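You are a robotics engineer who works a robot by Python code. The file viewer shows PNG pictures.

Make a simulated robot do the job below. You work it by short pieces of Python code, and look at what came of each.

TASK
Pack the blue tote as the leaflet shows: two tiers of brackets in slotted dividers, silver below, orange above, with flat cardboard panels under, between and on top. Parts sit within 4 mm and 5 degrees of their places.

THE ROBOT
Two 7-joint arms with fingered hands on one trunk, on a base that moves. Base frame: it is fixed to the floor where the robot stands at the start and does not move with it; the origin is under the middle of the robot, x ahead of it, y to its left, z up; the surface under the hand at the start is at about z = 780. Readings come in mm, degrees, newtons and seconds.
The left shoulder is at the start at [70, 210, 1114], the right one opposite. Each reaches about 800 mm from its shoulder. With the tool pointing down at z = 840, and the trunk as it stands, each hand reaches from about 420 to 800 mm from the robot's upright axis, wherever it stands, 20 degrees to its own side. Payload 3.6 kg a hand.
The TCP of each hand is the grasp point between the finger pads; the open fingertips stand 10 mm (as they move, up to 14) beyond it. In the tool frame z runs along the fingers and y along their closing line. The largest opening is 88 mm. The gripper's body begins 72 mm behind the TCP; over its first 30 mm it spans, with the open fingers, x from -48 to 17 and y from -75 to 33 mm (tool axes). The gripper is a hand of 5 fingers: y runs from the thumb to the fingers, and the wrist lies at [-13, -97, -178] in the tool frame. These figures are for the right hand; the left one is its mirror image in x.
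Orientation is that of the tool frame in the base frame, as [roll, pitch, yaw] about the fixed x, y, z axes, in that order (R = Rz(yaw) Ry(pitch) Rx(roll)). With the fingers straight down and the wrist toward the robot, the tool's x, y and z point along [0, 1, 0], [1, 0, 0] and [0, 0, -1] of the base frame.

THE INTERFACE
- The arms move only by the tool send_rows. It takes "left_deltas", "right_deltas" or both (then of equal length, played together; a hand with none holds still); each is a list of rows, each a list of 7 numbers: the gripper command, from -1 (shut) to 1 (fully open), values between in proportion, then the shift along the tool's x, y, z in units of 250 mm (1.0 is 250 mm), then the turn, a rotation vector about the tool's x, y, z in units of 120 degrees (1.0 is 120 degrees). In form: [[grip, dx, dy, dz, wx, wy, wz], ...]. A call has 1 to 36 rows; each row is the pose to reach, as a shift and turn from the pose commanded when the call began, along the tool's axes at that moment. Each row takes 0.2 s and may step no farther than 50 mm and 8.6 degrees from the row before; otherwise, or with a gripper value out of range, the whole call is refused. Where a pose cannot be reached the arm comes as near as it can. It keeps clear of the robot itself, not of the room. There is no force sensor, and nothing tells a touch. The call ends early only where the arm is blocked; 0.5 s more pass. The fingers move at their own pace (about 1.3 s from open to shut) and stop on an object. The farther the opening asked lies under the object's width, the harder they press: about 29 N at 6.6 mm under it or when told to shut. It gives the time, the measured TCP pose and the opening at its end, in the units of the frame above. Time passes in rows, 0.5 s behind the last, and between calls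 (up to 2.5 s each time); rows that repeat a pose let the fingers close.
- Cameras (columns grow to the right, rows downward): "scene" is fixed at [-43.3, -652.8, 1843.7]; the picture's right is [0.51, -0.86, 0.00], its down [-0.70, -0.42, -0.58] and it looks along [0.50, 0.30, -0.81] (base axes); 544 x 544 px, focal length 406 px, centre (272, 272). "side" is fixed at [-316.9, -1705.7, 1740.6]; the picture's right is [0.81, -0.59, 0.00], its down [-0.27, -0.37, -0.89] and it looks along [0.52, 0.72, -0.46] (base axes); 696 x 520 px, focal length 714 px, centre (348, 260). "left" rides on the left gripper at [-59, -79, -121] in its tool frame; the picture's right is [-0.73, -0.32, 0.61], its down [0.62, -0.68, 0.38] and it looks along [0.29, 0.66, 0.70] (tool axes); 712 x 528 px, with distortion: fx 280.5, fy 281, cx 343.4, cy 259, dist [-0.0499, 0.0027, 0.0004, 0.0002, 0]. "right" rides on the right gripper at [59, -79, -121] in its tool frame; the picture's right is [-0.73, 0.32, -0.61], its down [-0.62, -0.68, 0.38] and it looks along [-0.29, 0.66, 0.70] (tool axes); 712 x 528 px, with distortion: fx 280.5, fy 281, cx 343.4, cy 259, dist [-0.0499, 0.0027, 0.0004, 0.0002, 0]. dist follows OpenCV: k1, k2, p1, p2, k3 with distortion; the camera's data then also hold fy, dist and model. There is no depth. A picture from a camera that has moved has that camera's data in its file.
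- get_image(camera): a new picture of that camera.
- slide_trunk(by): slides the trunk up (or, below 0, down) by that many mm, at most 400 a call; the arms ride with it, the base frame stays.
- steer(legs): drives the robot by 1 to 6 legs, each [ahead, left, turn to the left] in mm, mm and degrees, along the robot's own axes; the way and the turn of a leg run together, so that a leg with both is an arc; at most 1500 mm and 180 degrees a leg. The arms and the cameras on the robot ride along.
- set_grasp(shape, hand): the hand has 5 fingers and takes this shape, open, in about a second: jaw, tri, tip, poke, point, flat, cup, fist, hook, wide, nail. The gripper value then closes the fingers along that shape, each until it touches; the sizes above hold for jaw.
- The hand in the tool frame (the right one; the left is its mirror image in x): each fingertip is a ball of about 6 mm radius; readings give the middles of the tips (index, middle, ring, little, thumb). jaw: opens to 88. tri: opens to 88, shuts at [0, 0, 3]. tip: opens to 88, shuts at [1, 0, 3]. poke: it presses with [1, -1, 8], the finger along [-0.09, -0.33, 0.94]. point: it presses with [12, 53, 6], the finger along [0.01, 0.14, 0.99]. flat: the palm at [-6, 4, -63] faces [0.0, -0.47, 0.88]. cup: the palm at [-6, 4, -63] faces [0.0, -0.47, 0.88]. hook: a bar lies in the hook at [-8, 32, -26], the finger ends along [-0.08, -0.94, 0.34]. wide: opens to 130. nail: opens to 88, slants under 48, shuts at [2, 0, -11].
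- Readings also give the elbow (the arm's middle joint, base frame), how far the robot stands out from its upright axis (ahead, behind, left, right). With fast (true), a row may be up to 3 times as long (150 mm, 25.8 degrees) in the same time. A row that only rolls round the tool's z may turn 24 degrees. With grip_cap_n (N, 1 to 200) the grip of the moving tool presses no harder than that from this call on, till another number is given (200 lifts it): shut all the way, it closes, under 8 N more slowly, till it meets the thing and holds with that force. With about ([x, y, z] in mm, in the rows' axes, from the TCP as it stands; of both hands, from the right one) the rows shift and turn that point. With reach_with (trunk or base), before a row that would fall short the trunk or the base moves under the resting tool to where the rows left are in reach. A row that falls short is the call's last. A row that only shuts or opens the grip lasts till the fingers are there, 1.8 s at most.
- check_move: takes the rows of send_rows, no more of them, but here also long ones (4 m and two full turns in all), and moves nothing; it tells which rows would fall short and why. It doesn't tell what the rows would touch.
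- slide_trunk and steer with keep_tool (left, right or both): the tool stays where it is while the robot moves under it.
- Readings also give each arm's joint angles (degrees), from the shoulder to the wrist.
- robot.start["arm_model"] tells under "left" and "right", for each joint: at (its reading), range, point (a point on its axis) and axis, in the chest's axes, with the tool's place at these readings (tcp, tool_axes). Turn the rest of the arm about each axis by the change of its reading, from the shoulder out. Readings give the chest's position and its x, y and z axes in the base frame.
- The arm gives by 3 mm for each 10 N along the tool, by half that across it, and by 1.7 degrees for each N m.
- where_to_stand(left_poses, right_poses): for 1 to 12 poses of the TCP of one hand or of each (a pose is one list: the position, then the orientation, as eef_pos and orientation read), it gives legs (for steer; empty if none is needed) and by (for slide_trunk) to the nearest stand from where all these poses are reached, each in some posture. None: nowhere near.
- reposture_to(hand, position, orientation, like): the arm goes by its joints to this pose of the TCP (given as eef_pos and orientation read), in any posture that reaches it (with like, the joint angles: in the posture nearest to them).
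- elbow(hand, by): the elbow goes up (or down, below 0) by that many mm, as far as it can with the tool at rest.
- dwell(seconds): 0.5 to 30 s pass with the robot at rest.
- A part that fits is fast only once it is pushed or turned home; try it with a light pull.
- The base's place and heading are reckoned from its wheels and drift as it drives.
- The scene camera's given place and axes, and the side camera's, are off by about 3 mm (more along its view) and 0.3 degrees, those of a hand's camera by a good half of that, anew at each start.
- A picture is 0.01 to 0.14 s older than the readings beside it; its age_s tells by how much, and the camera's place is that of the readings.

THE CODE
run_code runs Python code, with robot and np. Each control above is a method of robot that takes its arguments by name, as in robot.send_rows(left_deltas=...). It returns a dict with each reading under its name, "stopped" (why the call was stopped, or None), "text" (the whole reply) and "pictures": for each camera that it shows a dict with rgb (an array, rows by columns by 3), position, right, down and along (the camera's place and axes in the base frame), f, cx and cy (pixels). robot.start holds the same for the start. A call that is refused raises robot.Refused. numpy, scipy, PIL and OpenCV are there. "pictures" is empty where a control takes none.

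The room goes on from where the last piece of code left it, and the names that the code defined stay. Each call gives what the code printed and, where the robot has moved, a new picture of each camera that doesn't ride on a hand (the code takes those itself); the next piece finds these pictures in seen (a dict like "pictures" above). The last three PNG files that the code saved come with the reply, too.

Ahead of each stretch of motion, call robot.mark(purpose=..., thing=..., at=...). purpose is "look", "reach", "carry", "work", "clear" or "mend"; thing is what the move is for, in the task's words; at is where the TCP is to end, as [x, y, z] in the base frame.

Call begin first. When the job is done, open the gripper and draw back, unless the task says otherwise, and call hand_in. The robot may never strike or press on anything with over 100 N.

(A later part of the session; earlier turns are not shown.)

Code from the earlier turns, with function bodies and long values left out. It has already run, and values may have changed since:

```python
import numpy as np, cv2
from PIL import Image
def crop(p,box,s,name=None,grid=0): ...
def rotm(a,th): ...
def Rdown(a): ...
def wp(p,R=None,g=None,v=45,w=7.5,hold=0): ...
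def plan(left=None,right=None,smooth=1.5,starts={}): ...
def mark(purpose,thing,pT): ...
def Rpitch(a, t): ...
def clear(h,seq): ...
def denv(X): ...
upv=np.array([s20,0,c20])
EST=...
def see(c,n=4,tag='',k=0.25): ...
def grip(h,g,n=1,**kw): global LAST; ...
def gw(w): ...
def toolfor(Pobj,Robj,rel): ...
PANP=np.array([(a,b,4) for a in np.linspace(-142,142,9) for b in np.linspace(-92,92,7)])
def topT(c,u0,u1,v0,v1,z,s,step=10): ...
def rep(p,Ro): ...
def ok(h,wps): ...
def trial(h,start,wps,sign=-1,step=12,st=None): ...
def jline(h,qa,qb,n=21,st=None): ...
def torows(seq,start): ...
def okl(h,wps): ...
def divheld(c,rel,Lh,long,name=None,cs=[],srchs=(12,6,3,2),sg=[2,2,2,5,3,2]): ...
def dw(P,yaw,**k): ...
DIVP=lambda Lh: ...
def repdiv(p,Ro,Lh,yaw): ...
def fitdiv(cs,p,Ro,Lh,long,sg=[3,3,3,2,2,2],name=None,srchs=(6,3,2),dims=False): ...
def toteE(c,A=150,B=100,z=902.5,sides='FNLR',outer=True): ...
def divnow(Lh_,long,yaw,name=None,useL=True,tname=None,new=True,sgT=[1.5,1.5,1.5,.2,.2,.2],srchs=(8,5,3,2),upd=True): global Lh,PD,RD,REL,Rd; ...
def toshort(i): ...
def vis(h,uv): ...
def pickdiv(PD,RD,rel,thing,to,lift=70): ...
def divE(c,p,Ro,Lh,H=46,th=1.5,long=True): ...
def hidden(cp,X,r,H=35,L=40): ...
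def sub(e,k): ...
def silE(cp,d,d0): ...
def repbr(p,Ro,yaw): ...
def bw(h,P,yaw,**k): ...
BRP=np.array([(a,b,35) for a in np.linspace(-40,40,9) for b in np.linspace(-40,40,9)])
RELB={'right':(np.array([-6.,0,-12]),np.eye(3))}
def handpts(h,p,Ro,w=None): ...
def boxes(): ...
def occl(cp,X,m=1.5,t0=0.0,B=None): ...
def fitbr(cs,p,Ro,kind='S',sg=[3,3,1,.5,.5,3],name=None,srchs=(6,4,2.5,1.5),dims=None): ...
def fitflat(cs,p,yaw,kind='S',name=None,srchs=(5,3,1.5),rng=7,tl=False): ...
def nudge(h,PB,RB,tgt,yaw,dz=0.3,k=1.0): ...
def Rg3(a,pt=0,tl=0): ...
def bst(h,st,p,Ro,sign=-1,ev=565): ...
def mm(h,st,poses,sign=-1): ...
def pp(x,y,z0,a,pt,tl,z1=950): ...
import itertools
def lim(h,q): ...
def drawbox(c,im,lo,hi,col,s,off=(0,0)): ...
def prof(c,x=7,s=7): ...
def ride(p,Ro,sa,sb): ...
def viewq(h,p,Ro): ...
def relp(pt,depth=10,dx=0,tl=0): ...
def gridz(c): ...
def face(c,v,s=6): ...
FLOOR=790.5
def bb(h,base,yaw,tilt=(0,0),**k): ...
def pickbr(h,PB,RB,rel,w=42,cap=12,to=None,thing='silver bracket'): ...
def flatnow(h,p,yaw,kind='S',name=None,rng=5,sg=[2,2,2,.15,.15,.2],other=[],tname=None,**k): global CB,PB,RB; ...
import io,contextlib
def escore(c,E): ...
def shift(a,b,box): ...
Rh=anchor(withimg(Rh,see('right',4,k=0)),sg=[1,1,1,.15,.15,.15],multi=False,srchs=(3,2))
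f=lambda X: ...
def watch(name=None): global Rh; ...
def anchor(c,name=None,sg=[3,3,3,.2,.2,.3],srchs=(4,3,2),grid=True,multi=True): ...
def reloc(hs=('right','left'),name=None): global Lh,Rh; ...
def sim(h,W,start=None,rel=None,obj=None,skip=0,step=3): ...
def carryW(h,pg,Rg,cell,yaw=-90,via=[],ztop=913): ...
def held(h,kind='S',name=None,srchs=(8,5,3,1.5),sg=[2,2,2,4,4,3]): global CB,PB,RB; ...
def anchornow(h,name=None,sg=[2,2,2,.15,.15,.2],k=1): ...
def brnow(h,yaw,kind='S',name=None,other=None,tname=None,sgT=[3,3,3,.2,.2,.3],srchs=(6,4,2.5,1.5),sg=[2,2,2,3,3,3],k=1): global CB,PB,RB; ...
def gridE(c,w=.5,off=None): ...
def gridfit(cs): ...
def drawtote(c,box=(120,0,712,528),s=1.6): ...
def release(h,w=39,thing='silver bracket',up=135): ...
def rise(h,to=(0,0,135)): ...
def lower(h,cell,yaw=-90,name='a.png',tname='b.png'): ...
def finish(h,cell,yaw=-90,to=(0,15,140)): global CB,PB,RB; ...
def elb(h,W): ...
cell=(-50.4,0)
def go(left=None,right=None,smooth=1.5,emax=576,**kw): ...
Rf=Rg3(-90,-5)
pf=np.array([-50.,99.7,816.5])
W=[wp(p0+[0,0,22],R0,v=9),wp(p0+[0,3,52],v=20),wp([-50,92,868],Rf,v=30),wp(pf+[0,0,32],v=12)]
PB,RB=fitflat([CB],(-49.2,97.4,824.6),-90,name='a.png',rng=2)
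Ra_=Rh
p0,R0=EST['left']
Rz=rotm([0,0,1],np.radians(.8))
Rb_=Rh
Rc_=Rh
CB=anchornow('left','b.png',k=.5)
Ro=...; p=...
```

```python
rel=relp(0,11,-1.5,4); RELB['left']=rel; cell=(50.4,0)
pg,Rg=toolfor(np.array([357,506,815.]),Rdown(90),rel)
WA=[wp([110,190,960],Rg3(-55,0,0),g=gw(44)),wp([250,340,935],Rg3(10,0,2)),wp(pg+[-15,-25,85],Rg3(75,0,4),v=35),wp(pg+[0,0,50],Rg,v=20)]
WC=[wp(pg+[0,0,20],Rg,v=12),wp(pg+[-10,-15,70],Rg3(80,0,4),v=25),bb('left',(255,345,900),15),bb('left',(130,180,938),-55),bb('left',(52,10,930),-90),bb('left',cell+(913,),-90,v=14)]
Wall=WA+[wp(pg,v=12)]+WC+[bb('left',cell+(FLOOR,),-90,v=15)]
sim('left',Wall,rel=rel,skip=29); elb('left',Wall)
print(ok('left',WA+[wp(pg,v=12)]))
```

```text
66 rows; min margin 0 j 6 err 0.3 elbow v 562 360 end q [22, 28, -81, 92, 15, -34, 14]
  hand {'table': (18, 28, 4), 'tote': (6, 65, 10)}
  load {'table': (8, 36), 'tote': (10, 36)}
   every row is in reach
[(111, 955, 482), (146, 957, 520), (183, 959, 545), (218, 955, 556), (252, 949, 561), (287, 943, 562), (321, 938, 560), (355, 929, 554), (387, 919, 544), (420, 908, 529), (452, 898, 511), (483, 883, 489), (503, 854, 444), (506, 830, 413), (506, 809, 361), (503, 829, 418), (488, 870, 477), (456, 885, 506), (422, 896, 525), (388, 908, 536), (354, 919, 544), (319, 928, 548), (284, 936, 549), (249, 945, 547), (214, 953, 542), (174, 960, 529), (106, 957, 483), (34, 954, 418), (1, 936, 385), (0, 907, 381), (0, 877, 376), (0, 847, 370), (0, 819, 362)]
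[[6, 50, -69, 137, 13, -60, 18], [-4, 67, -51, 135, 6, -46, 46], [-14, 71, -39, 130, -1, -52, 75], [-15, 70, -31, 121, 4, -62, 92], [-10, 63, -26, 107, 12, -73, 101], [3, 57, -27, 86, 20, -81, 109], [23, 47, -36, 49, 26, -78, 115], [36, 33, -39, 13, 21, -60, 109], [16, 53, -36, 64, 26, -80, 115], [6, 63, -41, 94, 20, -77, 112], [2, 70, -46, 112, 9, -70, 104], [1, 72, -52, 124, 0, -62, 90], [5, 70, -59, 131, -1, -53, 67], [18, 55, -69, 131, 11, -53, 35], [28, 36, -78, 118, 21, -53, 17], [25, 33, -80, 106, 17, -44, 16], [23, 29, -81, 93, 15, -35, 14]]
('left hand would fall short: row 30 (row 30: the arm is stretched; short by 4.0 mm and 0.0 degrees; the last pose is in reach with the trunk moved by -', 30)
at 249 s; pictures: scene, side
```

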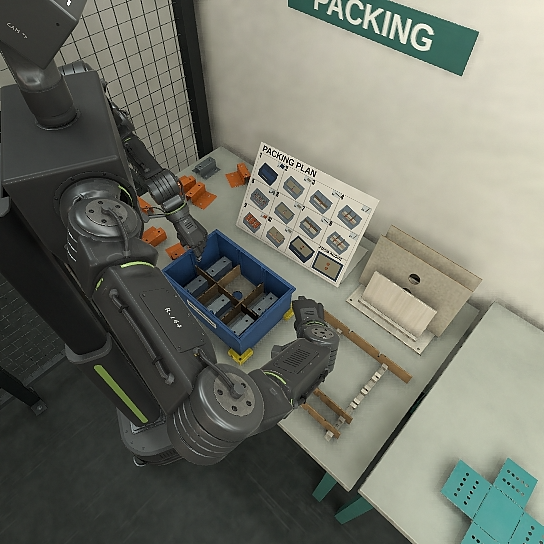

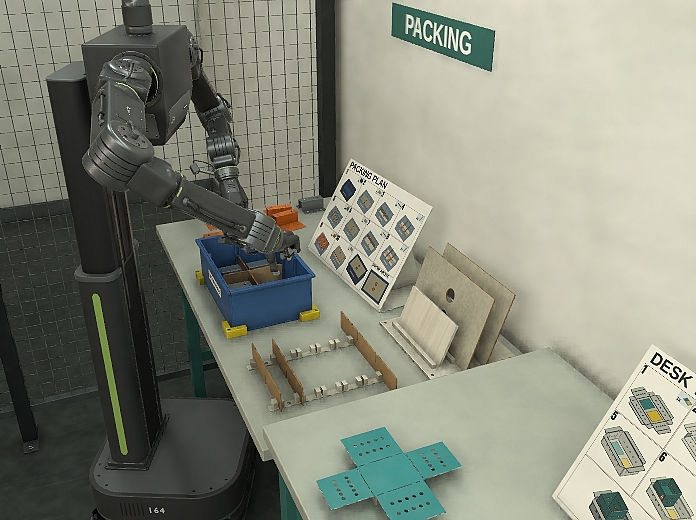

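```python
for pt,tl,dx in ((0,0,-3),(0,-3,-2),(-4,0,-3),(3,0,-3)):
    rel=relp(pt,11,dx,tl); RELB['left']=rel
    pg,Rg=toolfor(np.array([357,506,815.]),Rdown(90),rel)
    WA=[wp([120,200,958],Rg3(-58,0,0),g=gw(44)),wp([275,360,920],Rg3(5,-4,0)),wp(pg+[-12,-25,70],Rg3(72,pt-4,tl),v=35),wp(pg+[0,0,48],Rg,v=20)]
    W=WA+[wp(pg+[4,4,-2],v=12)]
    print(pt,tl,dx); sim('left',W)
```

```text
0 0 -3
30 rows; min margin 4 j 6 err 0.9 elbow v 564 359 end q [35, 32, -30, 11, 12, -56, 111]
  hand {'table': (10, 29, 4), 'tote': (43, 3, 4)}
   every row is in reach
0 -3 -2
30 rows; min margin 5 j 6 err 0.1 elbow v 564 393 end q [27, 36, -28, 27, 12, -61, 116]
  hand {'table': (10, 29, 4), 'tote': (43, 3, 4)}
   every row is in reach
-4 0 -3
30 rows; min margin 6 j 6 err 0.3 elbow v 564 378 end q [32, 35, -30, 17, 18, -57, 108]
  hand {'table': (8, 29, 4), 'tote': (43, 3, 4)}
   every row is in reach
3 0 -3
30 rows; min margin 2 j 6 err 2.5 elbow v 564 354 end q [35, 31, -30, 11, 8, -57, 114]
  hand {'table': (11, 29, 0), 'tote': (43, 3, 4)}
   every row is in reach
at 249 s; pictures: scene, side
```

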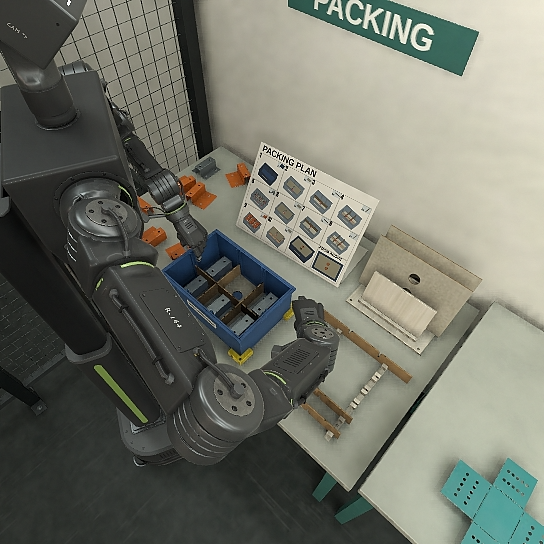

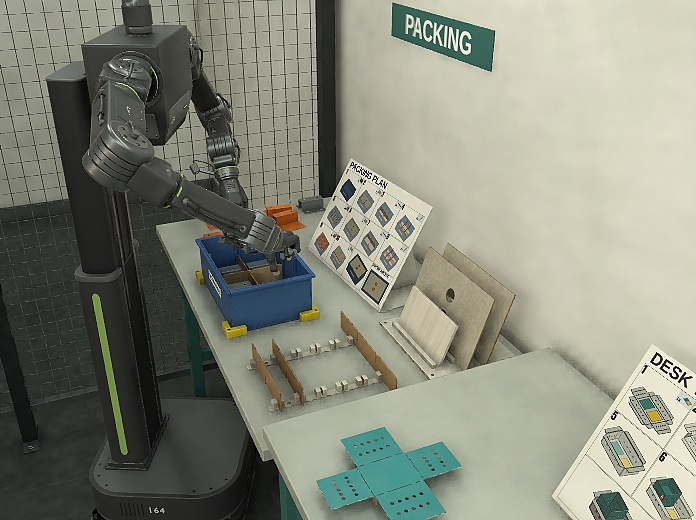

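```python
pt,tl,dx=-3,0,-3
rel=relp(pt,11,dx,tl); RELB['left']=rel
pg,Rg=toolfor(np.array([357,506,815.]),Rdown(90),rel)
WA=[wp([120,200,958],Rg3(-58,0,0),g=gw(44)),wp([275,360,920],Rg3(5,-4,0)),wp(pg+[-12,-25,70],Rg3(72,pt-3,tl),v=35),wp(pg+[0,0,48],Rg,v=20)]
mark('reach','silver bracket',pg)
go(left=WA)
CL=see('left',4); CLse=CL
PB,RB=fitflat([CL],[357,506,815],90,name='a.png',tl=True,rng=9); repbr(PB,RB,90)
Image.fromarray(CL['rgb']).save('c.png')
```

```text
left est [360. 506. 852.] read-est [ 2.7 -3.7  1.3] [0.2, -0.2, 0.08] w 42.4 q [18, 45, -24, 51, 20, -76, 114] elb [  89.  447. 1176.]
t 255.7 chest [-239.  145. 1380.] stopped None
fit [-0.16, -0.14, 0.12, -0.69] sd [0.1, 0.11, 0.13, 0.26] n 68 med 0.32
bracket [351.8 503.9 814.3] rot [0.0, 0.0, 1.62]
at 256 s; pictures: scene, side, a.png, c.png
```

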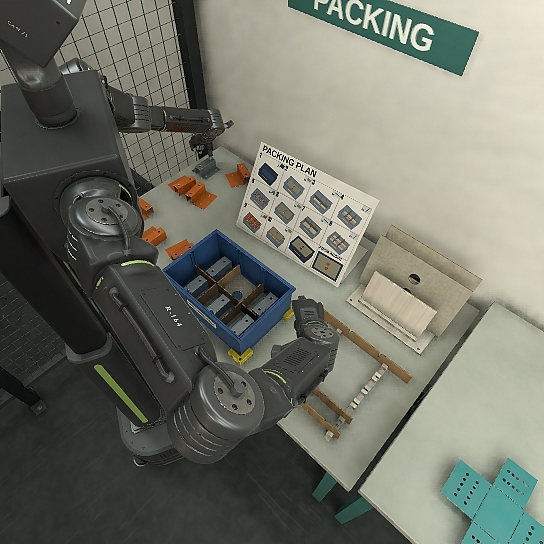

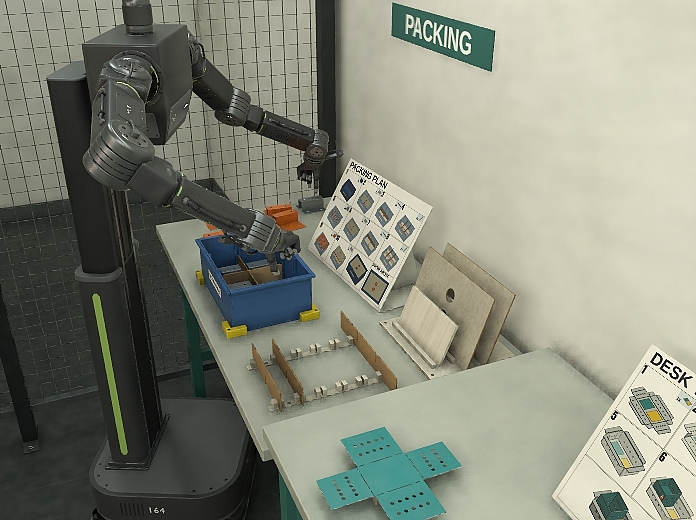

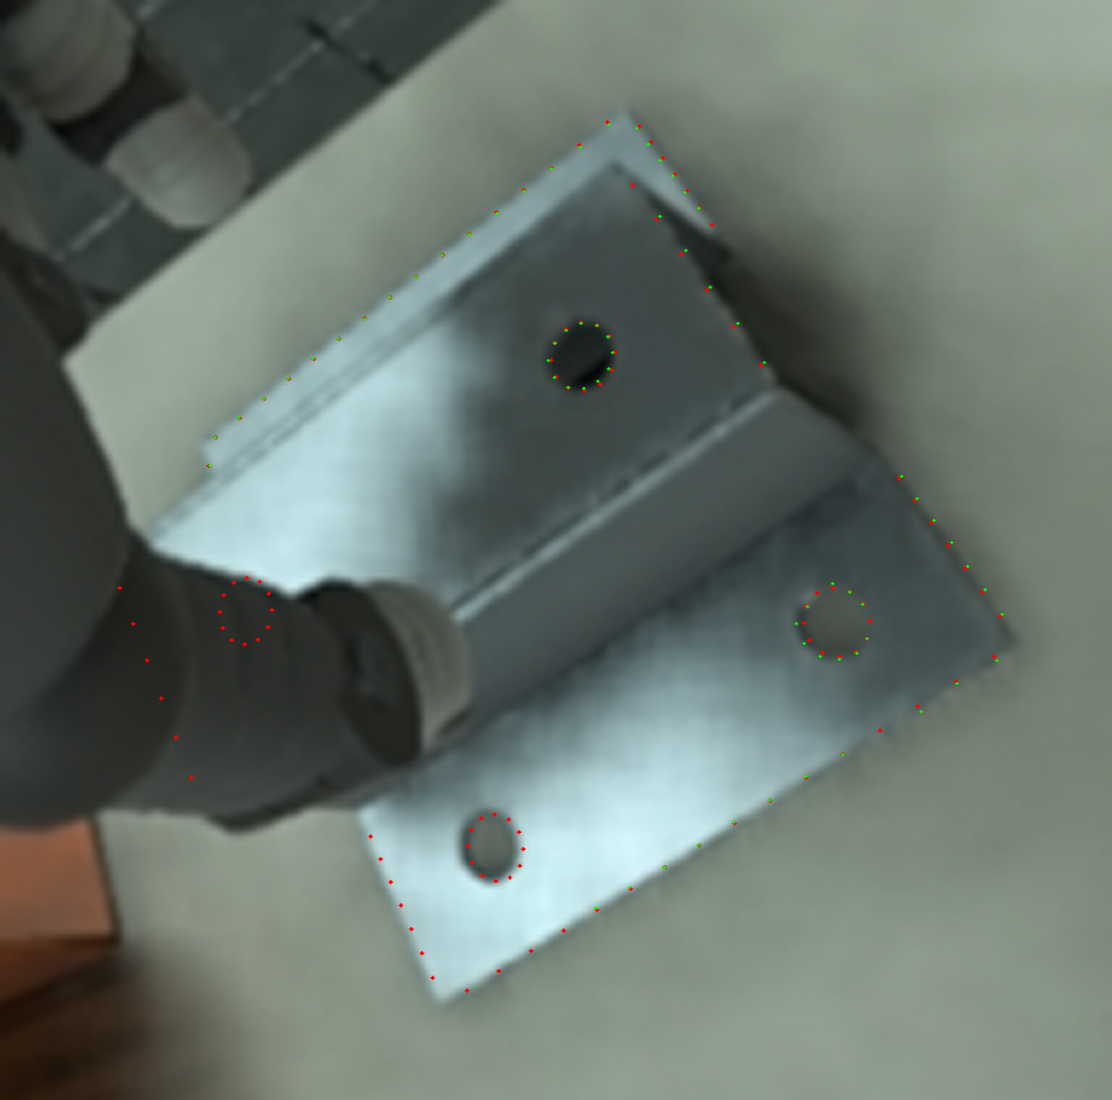

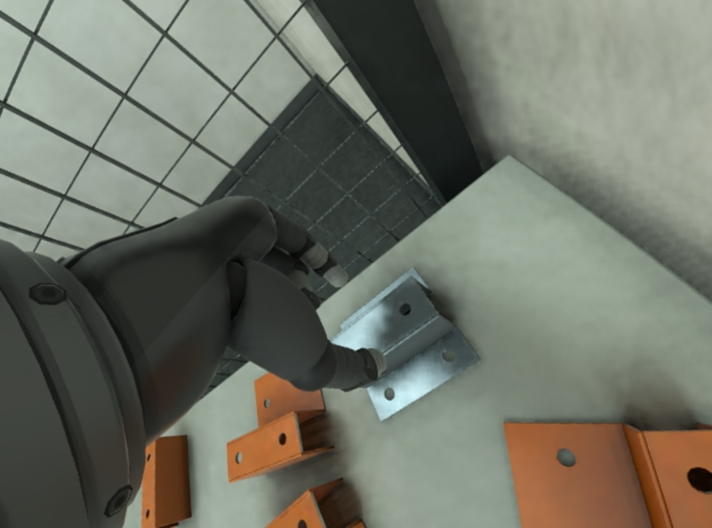

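```python
pg,Rg=toolfor(PB,RB,rel)
WC=[wp(pg+[0,0,20],Rg,v=12),wp(pg+[-8,-12,66],Rg3(80,-5,0),v=25),bb('left',(275,360,892),8),bb('left',(135,185,940),-55),bb('left',(52,10,931),-90),bb('left',cell+(913,),-90,v=14)]
sim('left',[wp(pg,Rg,v=12)]+WC+[bb('left',cell+(FLOOR,),-90,v=15)],rel=rel,skip=7)
pl=plan(left=WC,starts={'left':(pg,Rg)})['left']; dd=[round(denv(p+(rel[0]+BRP@rel[1].T)@Ro.T)['tote'].min()) for p,Ro,g in pl]; print(dd); assert min(dd[:-2])>15
assert ok('left',[wp(pg,Rg,v=12)]+WC)[0].startswith('every')
pickbr('left',PB,RB,rel,cap=13,to=bb('left',cell+(FLOOR,),-90)['p'])
go(left=WC)
brnow('left',-90,name='a.png',tname='b.png',k=.7,srchs=(9,6,3,1.5))
```

```text
42 rows; min margin 5 j 6 err 0.1 elbow v 560 357 end q [19, 26, -74, 90, 25, -39, 2]
  hand {'table': (15, 4, 4), 'tote': (3, 41, 10)}
  load {'table': (8, 34), 'tote': (10, 34)}
   every row is in reach
[363, 363, 360, 354, 345, 334, 323, 311, 294, 275, 257, 239, 222, 205, 183, 159, 135, 113, 93, 72, 51, 35, 34, 33, 31, 30, 28, 23, 16, 13]
left est [354.8 503.9 803.3] read-est [-1.3 -1.1  0.4] [0.2, -0.09, -0.04] w 26.7 q [25, 37, -26, 30, 16, -64, 113] elb [ 108.  401. 1161.]
t 258.4 chest [-239.  145. 1380.] stopped None
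[[-1.6, 17.5, 3.2], [6.9, -3.2, -42.7], [20.9, -5.4, -48.7], [30.0, -6.6, -53.6], [0.4, -21.5, 2.1]]
left est [ 47.4  -0.  936.3] read-est [-1.3 -1.8 -1. ] [0.2, 0.1, 0.28] w 24.8 q [23, 32, -70, 116, 27, -59, 9] elb [  80.  379. 1134.]
t 265.6 chest [-242.  143. 1379.] stopped None
anchor scores [81, 81, 81, 81, 81, 81, 81, 46, 81] shift [-1.   0.  -1.5]
tool [ 45.8  -0.5 934.3] minus expected [-1.2 -0.  -1.8] minus read [-0.6  0.6 -1.5]
fit [-2.9, 0.39, 2.25, 1.98, -0.6, -1.42] sd [0.06, 0.14, 0.2, 0.23, 0.1, 0.09] n 78 med 0.22
in tool [  0.1  -1.1 -13.2] [-1.   0.7  1.4]
bracket [ 45.9  -0.1 947.5] rot [2.14, -0.63, -1.19]
base [ 46.3   1.2 913.3]
at 266 s; pictures: scene, side, b.png, a.png
```

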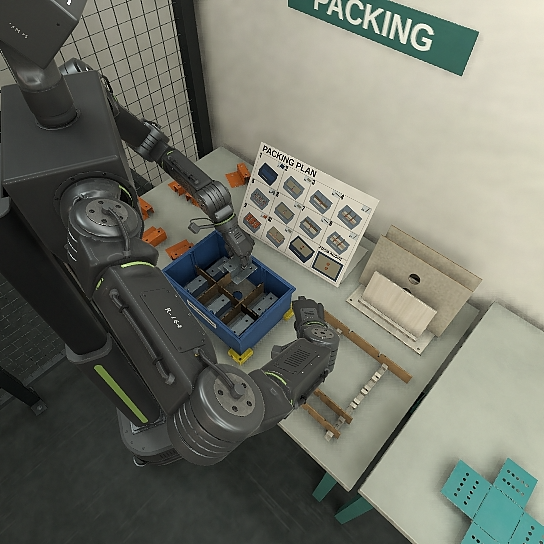

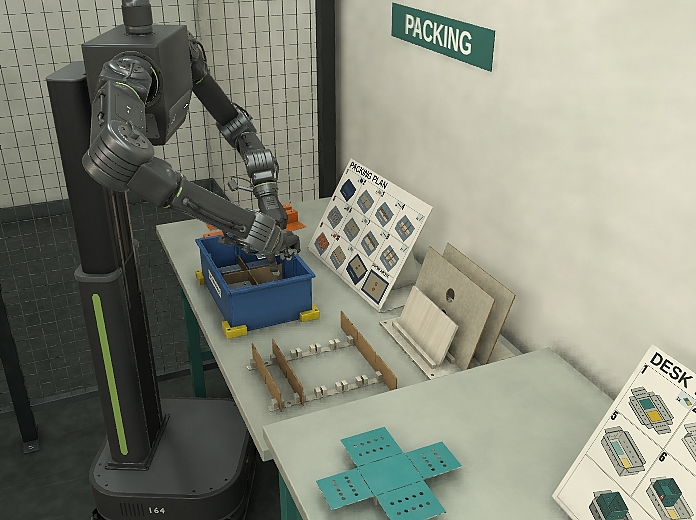

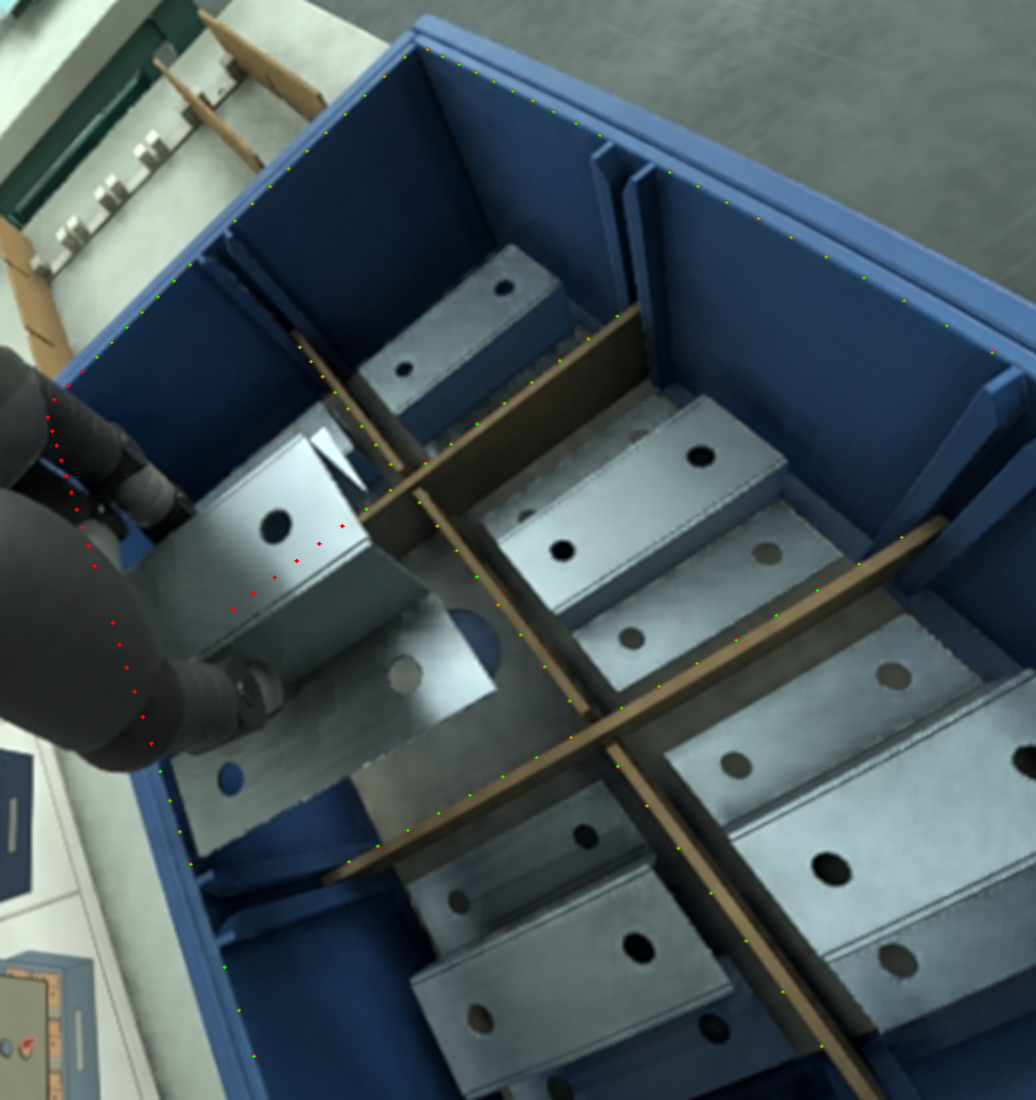

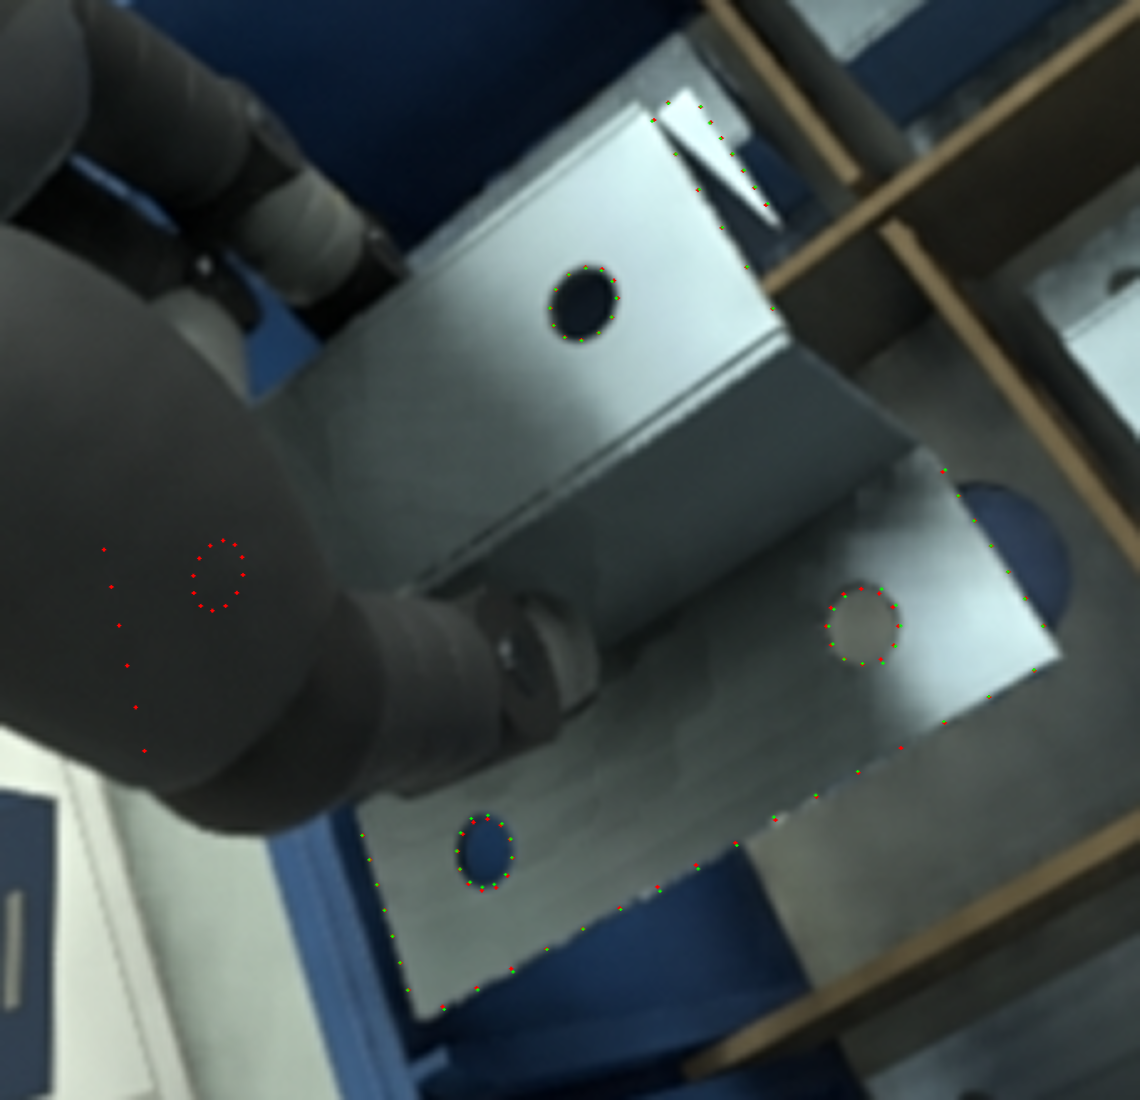

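```python
cell=(50.2,0); tl=(0,-2.5); h='left'
W=[bb(h,cell+(907,),-90,tl,v=4,w=1.5),bb(h,cell+(812,),-90,tl,v=18),bb(h,cell+(FLOOR+7,),-90,tl,v=8)]
print({k:v for k,v in clear(h,plan(**{h:W})[h]).items() if v[0]<15})
go(left=W,k=0)
brnow(h,-90,name='a.png',tname='b.png',sgT=[2,2,2,.15,.15,.2],sg=[1.5,1.5,1,2,3,3],k=.7)
```

```text
{'tote': (2, 7, 10)}
left est [ 49.1  -0.9 818.5] read-est [-0.1 -0.   2.1] [-0.37, 0.05, -0.14] w 24.5 q [17, 27, -72, 93, 20, -37, 5] elb [  46.  368. 1108.]
t 268.1 chest [-242.  143. 1379.] stopped None
anchor scores [58, 58, 58, 58, 58, 58, 58, 58, 58] shift [-0.2  1.   1.5]
tool [ 48.3  -0.2 820.8] minus expected [-0.8  0.6  2.2] minus read [0.2 1.5 0.6]
fit [-0.33, 0.18, 0.0, -0.91, 0.31, 1.1] sd [0.1, 0.23, 0.32, 0.33, 0.15, 0.18] n 46 med 0.1
in tool [ -0.2  -1.3 -13.2] [-1.9  0.3  0.3]
bracket [ 47.6   0.9 834. ] rot [-1.03, -2.14, 1.02]
base [ 48.9   0.2 799.7]
at 268 s; pictures: scene, side, b.png, a.png
```

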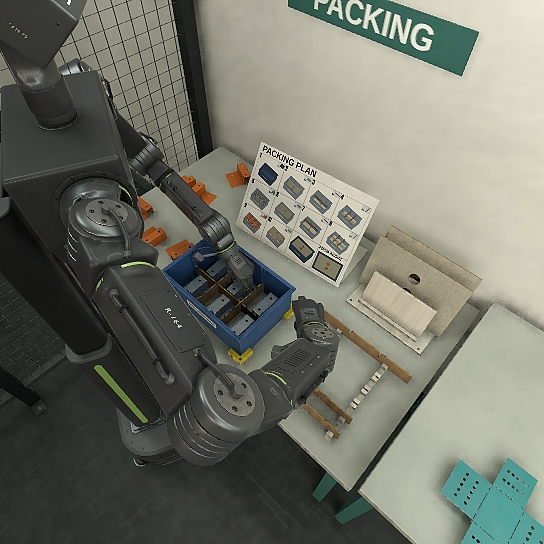

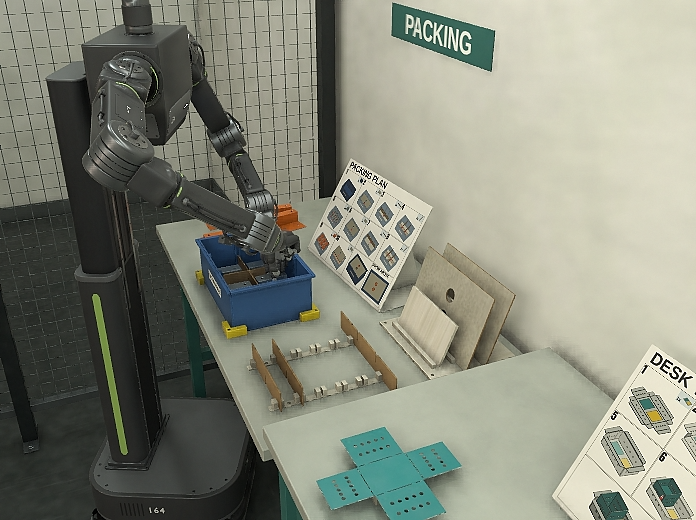

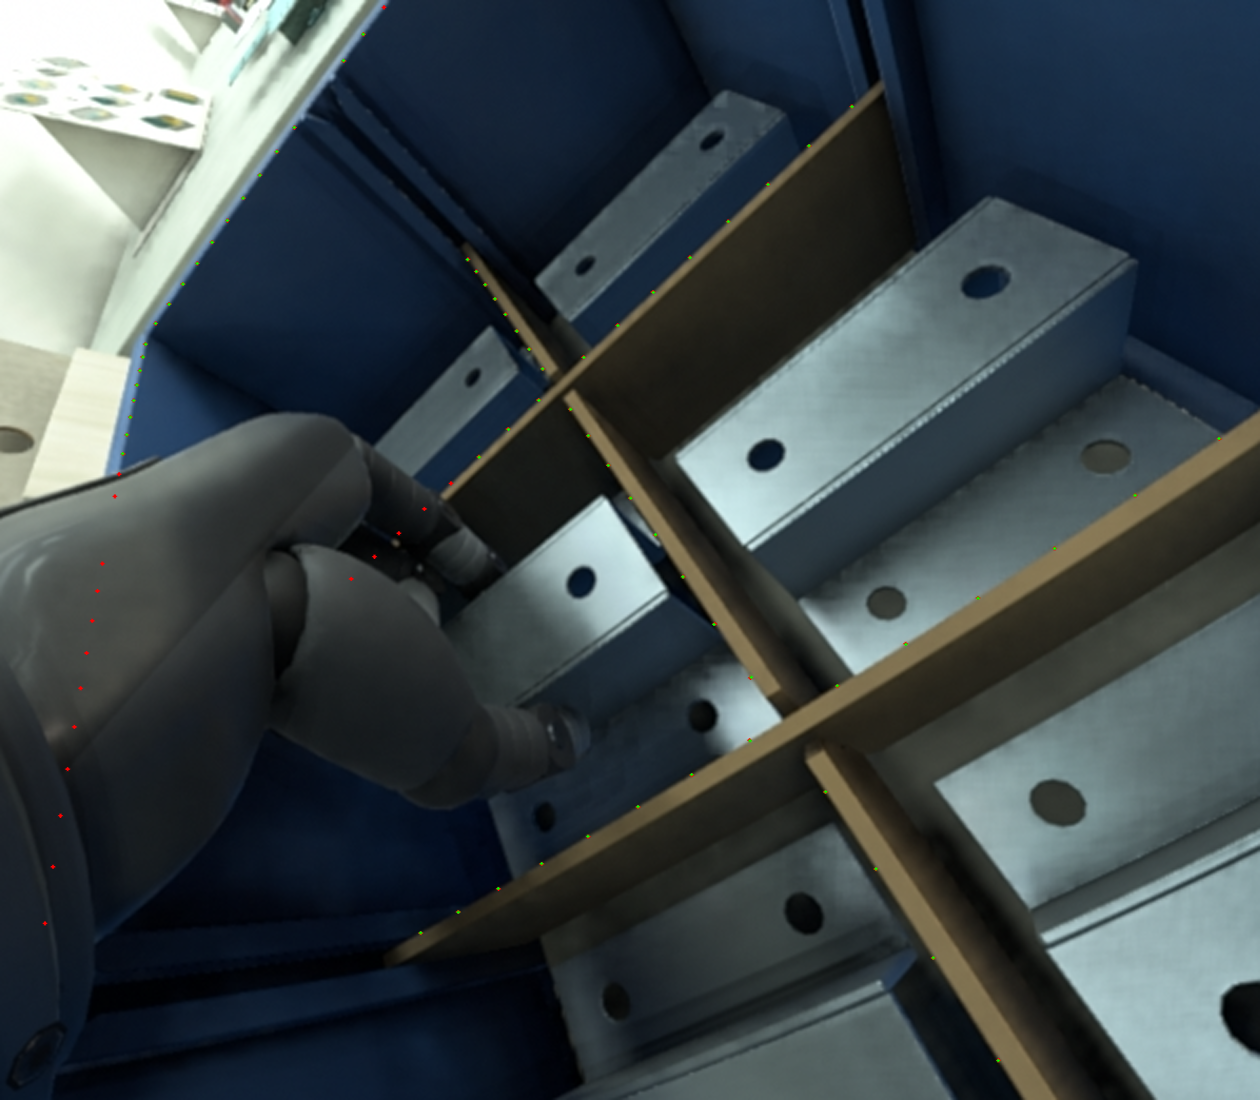

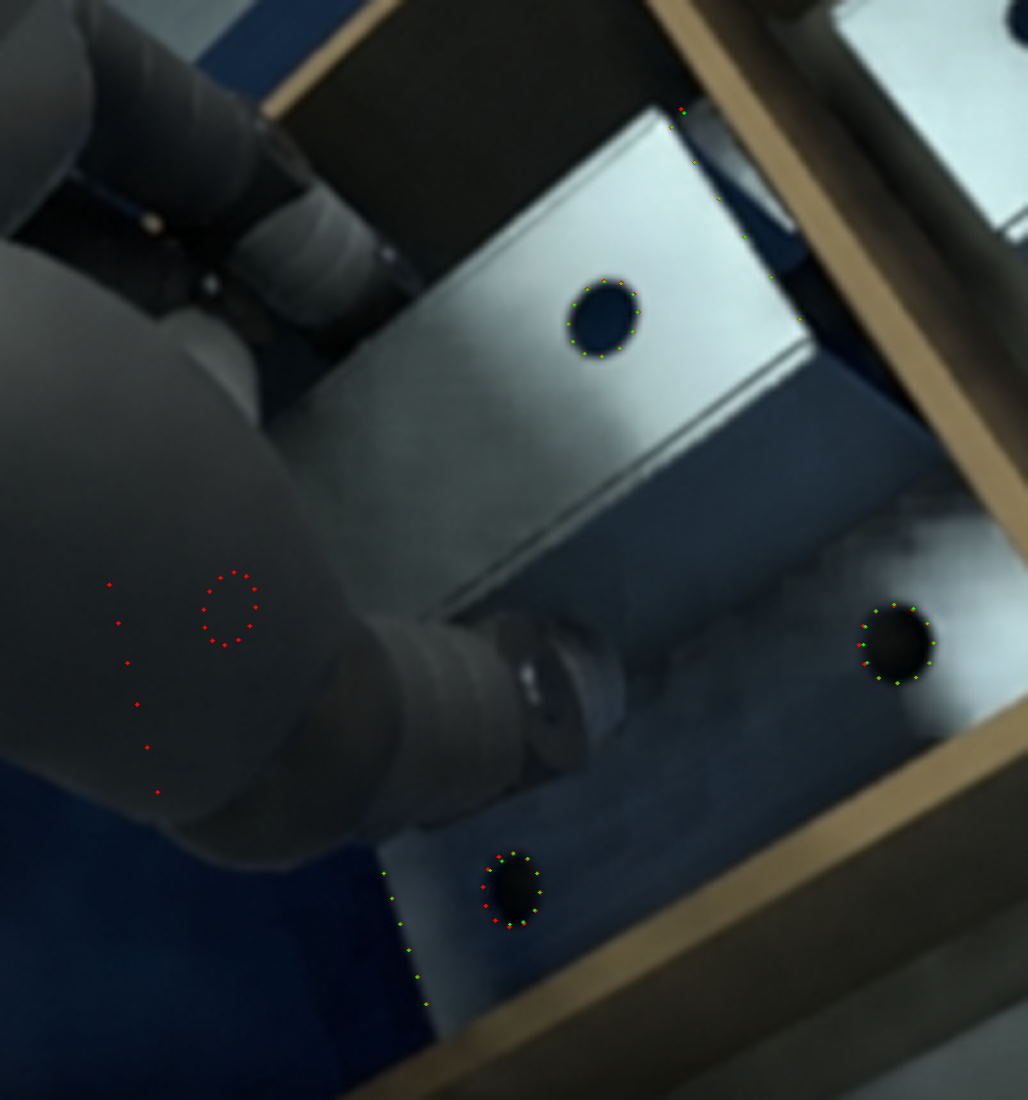

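```python
go(left=[bb('left',(50.4,0,FLOOR+1.5),-90,(-.5,-2.3),v=3,w=1)],k=0,quiet=True); release('left'); rise('left',(-3,25,160))
CB=anchornow('left','b.png',k=.5); watch()
for c_ in ((50.4,0),(51.8,99),(50.7,-101),(-48.6,101.4),(-49.3,-1),(-50,-100.4)):
    with contextlib.redirect_stdout(io.StringIO()): p,Ro=fitflat([CB,Rh],c_+(824.6,),-90,rng=2 if c_[1]==0 else 0,srchs=(3,2,1.5),name='a.png' if c_==(50.4,0) else None)
    repbr(p,Ro,-90)
```

```text
anchor scores [102, 102, 102, 102, 102, 102, 102, 102, 102] shift [ 0.5 -1.1 -1.8]
tool [ 48.7  22.4 970.9] minus expected [ 2.  -1.9 -2.1] minus read [-0.6 -0.2 -1.4]
anchor scores [131] shift [-0.1 -0.   0.1]
bracket [ 50.2  -0.1 824.6] rot [0.0, 0.0, 0.6]
bracket [ 52.1  99.  824.6] rot [0.0, 0.0, 0.24]
bracket [  50.9 -101.3  824.6] rot [0.0, 0.0, -0.21]
bracket [-48.6 101.  824.6] rot [0.0, 0.0, 0.13]
bracket [-49.5  -1.3 824.6] rot [0.0, 0.0, -0.27]
bracket [ -50.5 -100.2  824.6] rot [0.0, 0.0, -0.22]
at 273 s; pictures: scene, side, b.png, a.png
```

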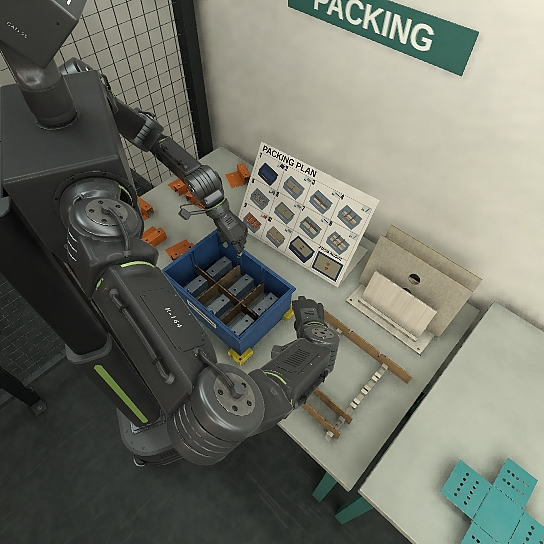

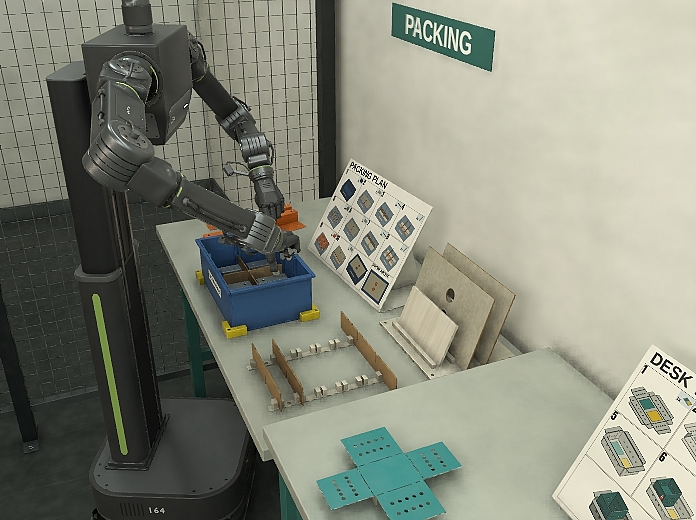

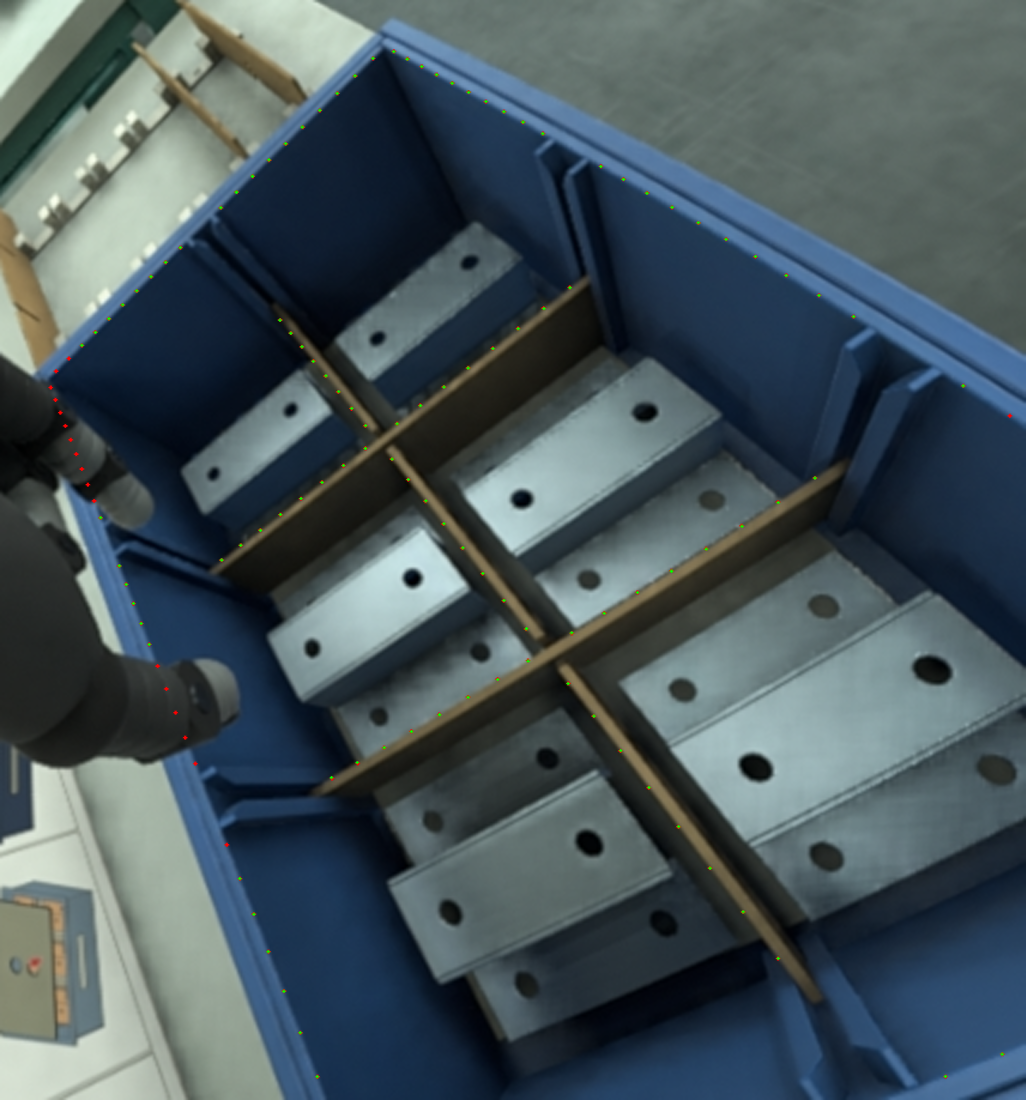

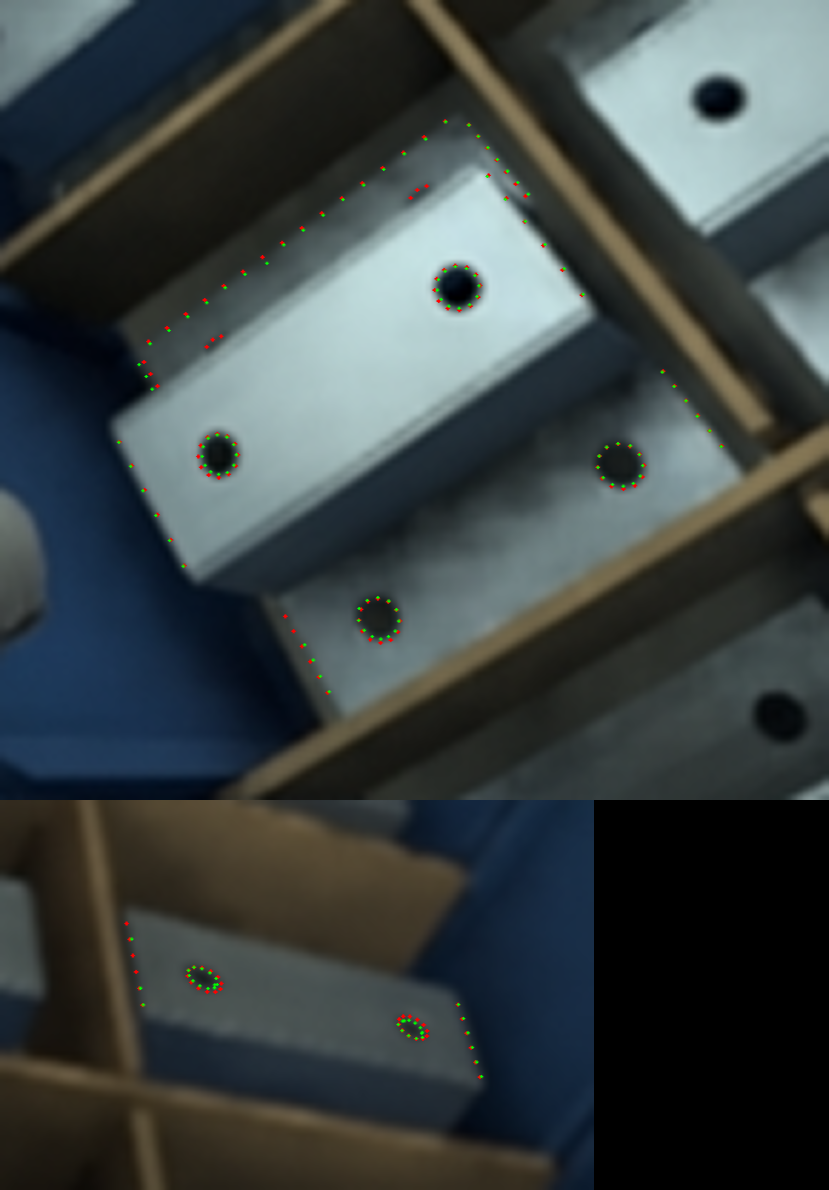

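```python
def ho(c,yaw,pt=45,d=76):
    "poses of both hands for a panel with centre c, left hand at Rpitch(-90+yaw,pt)"
    RL=Rpitch(-90+yaw,pt); c=np.array(c,float)
    RR=Rpitch(90+yaw,90-pt+10); return (c,RL),(c+RL[:,1]*d,RR)
reqR=[((378,-384,952),Rpitch(0,-8)),((396,-384,1060),Rpitch(0,-8)),((149,-384,820),Rpitch(0,10)),((-43,-412,820),Rpitch(0,10)),((-91,-412,820),Rpitch(0,10)),((-91,-412,900),Rpitch(0,10))]+[((28,v,z),Rpitch(90,10)) for v in(-50,50) for z in(875,950)]
reqL=[((0,0,z),Rdown(0)) for z in (838,940)]
res=[]
for st in itertools.product(range(-360,-219,20),range(-200,21,20),range(-10,46,5),(1270,1325,1380)):
    m=mm('right',st,reqR,0)
    if m<8: continue
    ml=mm('left',st,reqL,0)
    if ml<5: continue
    a=mm('right',st,[((0,0,z),Rpitch(0,10)) for z in(875,950)],0); b=mm('right',st,[((0,0,z),Rpitch(180,10)) for z in(875,950)],0)
    p3=mm('right',st,[((432,-384,952),Rpitch(0,-10)),((450,-384,1060),Rpitch(0,-10))],0)
    res.append((min(m,ml,max(a,b)),m,ml,a,b,p3,st))
res.sort(key=lambda r:-r[0]); print(len(res))
for r in res[:25]: print(np.round(r[:6]),r[6])
print('with pl+'); 
for r in sorted(res,key=lambda r:-min(r[1],r[2],r[3]))[:8]: print(np.round(r[:6]),r[6])
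```

```text
510
[19. 23. 19. 22. 15. -1.] (-220, 0, -5, 1380)
[19. 22. 19. 21. 18. -1.] (-240, 0, 0, 1380)
[19. 21. 19. 23. 17. -1.] (-240, -20, 0, 1380)
[18. 26. 18. 23. 11. -1.] (-240, 0, -5, 1380)
[18. 21. 19. 17. 18. -1.] (-260, -40, 5, 1380)
[17. 24. 17. 18.  7. -1.] (-260, -40, 0, 1380)
[17. 22. 17. 23.  3. -1.] (-220, 0, -10, 1380)
[17. 21. 17. 21. 18. -1.] (-260, -20, 5, 1380)
[17. 17. 18. 23. 17. 25.] (-220, -20, 0, 1380)
[17. 27. 17. 23.  3. -1.] (-240, -20, -5, 1380)
[17. 17. 17. 21. 17. 11.] (-220, 0, 0, 1380)
[17. 17. 18. 20. 18. 28.] (-240, -40, 5, 1380)
[17. 17. 19. 21. 18. 19.] (-240, -20, 5, 1380)
[17. 25. 17. 20. 15. -1.] (-260, -20, 0, 1380)
[16. 24. 16. 24. -1. -1.] (-240, 0, -10, 1380)
[16. 24. 16. 23. 10. -1.] (-220, -20, -5, 1380)
[16. 21. 16. 21. 10. -1.] (-240, -40, 0, 1380)
[16. 26. 16. 22. -1. -1.] (-260, -20, -5, 1380)
[16. 18. 16. 21. 18. -1.] (-260, 0, 5, 1380)
[16. 22. 16. 16. 10. -1.] (-300, -40, 5, 1380)
[16. 17. 16. 13. 17. 33.] (-240, -60, 5, 1380)
[16. 18. 16. 18. 17. -1.] (-220, 20, 0, 1380)
[16. 28. 16. 20. -1. -1.] (-260, -40, -5, 1380)
[15. 20. 17. 15. 13. -1.] (-260, -60, 5, 1380)
[15. 17. 17. 13. 15. -1.] (-300, -60, 10, 1380)
with pl+
[19. 23. 19. 22. 15. -1.] (-220, 0, -5, 1380)
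[19. 22. 19. 21. 18. -1.] (-240, 0, 0, 1380)
[19. 21. 19. 23. 17. -1.] (-240, -20, 0, 1380)
[18. 26. 18. 23. 11. -1.] (-240, 0, -5, 1380)
[17. 24. 17. 18.  7. -1.] (-260, -40, 0, 1380)
[17. 22. 17. 23.  3. -1.] (-220, 0, -10, 1380)
[17. 21. 17. 21. 18. -1.] (-260, -20, 5, 1380)
[17. 17. 18. 23. 17. 25.] (-220, -20, 0, 1380)
at 273 s; pictures: none, as the robot has not moved
```

```python
import inspect
print(PANP, upv)
for c in ['scene','side','right']:
    p=robot.get_image(camera=c)['pictures'][c]; Image.fromarray(p['rgb']).resize((p['rgb'].shape[1]*2,p['rgb'].shape[0]*2),Image.BICUBIC).save(c+'.png')
```

```text
[[-142.   -92.     4. ]
 [-142.   -61.3    4. ]
 [-142.   -30.7    4. ]
 [-142.     0.     4. ]
 [-142.    30.7    4. ]
 [-142.    61.3    4. ]
 [-142.    92.     4. ]
 [-106.5  -92.     4. ]
 [-106.5  -61.3    4. ]
 [-106.5  -30.7    4. ]
 [-106.5    0.     4. ]
 [-106.5   30.7    4. ]
 [-106.5   61.3    4. ]
 [-106.5   92.     4. ]
 [ -71.   -92.     4. ]
 [ -71.   -61.3    4. ]
 [ -71.   -30.7    4. ]
 [ -71.     0.     4. ]
 [ -71.    30.7    4. ]
 [ -71.    61.3    4. ]
 [ -71.    92.     4. ]
 [ -35.5  -92.     4. ]
 [ -35.5  -61.3    4. ]
 [ -35.5  -30.7    4. ]
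 [ -35.5    0.     4. ]
 [ -35.5   30.7    4. ]
 [ -35.5   61.3    4. ]
 [ -35.5   92.     4. ]
 [   0.   -92.     4. ]
 [   0.   -61.3    4. ]
 [   0.   -30.7    4. ]
 [   0.     0.     4. ]
 [   0.    30.7    4. ]
 [   0.    61.3    4. ]
 [   0.    92.     4. ]
 [  35.5  -92.     4. ]
 [  35.5  -61.3    4. ]
 [  35.5  -30.7    4. ]
 [  35.5    0.     4. ]
 [  35.5   30.7    4. ]
 [  35.5   61.3    4. ]
 [  35.5   92.     4. ]
 [  71.   -92.     4. ]
 [  71.   -61.3    4. ]
 [  71.   -30.7    4. ]
 [  71.     0.     4. ]
 [  71.    30.7    4. ]
 [  71.    61.3    4. ]
 [  71.    92.     4. ]
 [ 106.5  -92.     4. ]
 [ 106.5  -61.3    4. ]
 [ 106.5  -30.7    4. ]
 [ 106.5    0.     4. ]
 [ 106.5   30.7    4. ]
 [ 106.5   61.3    4. ]
 [ 106.5   92.     4. ]
 [ 142.   -92.     4. ]
 [ 142.   -61.3    4. ]
 [ 142.   -30.7    4. ]
 [ 142.     0.     4. ]
 [ 142.    30.7    4. ]
 [ 142.    61.3    4. ]
 [ 142.    92.     4. ]] [0.3 0.  0.9]
at 273 s; pictures: scene.png, side.png, right.png
```

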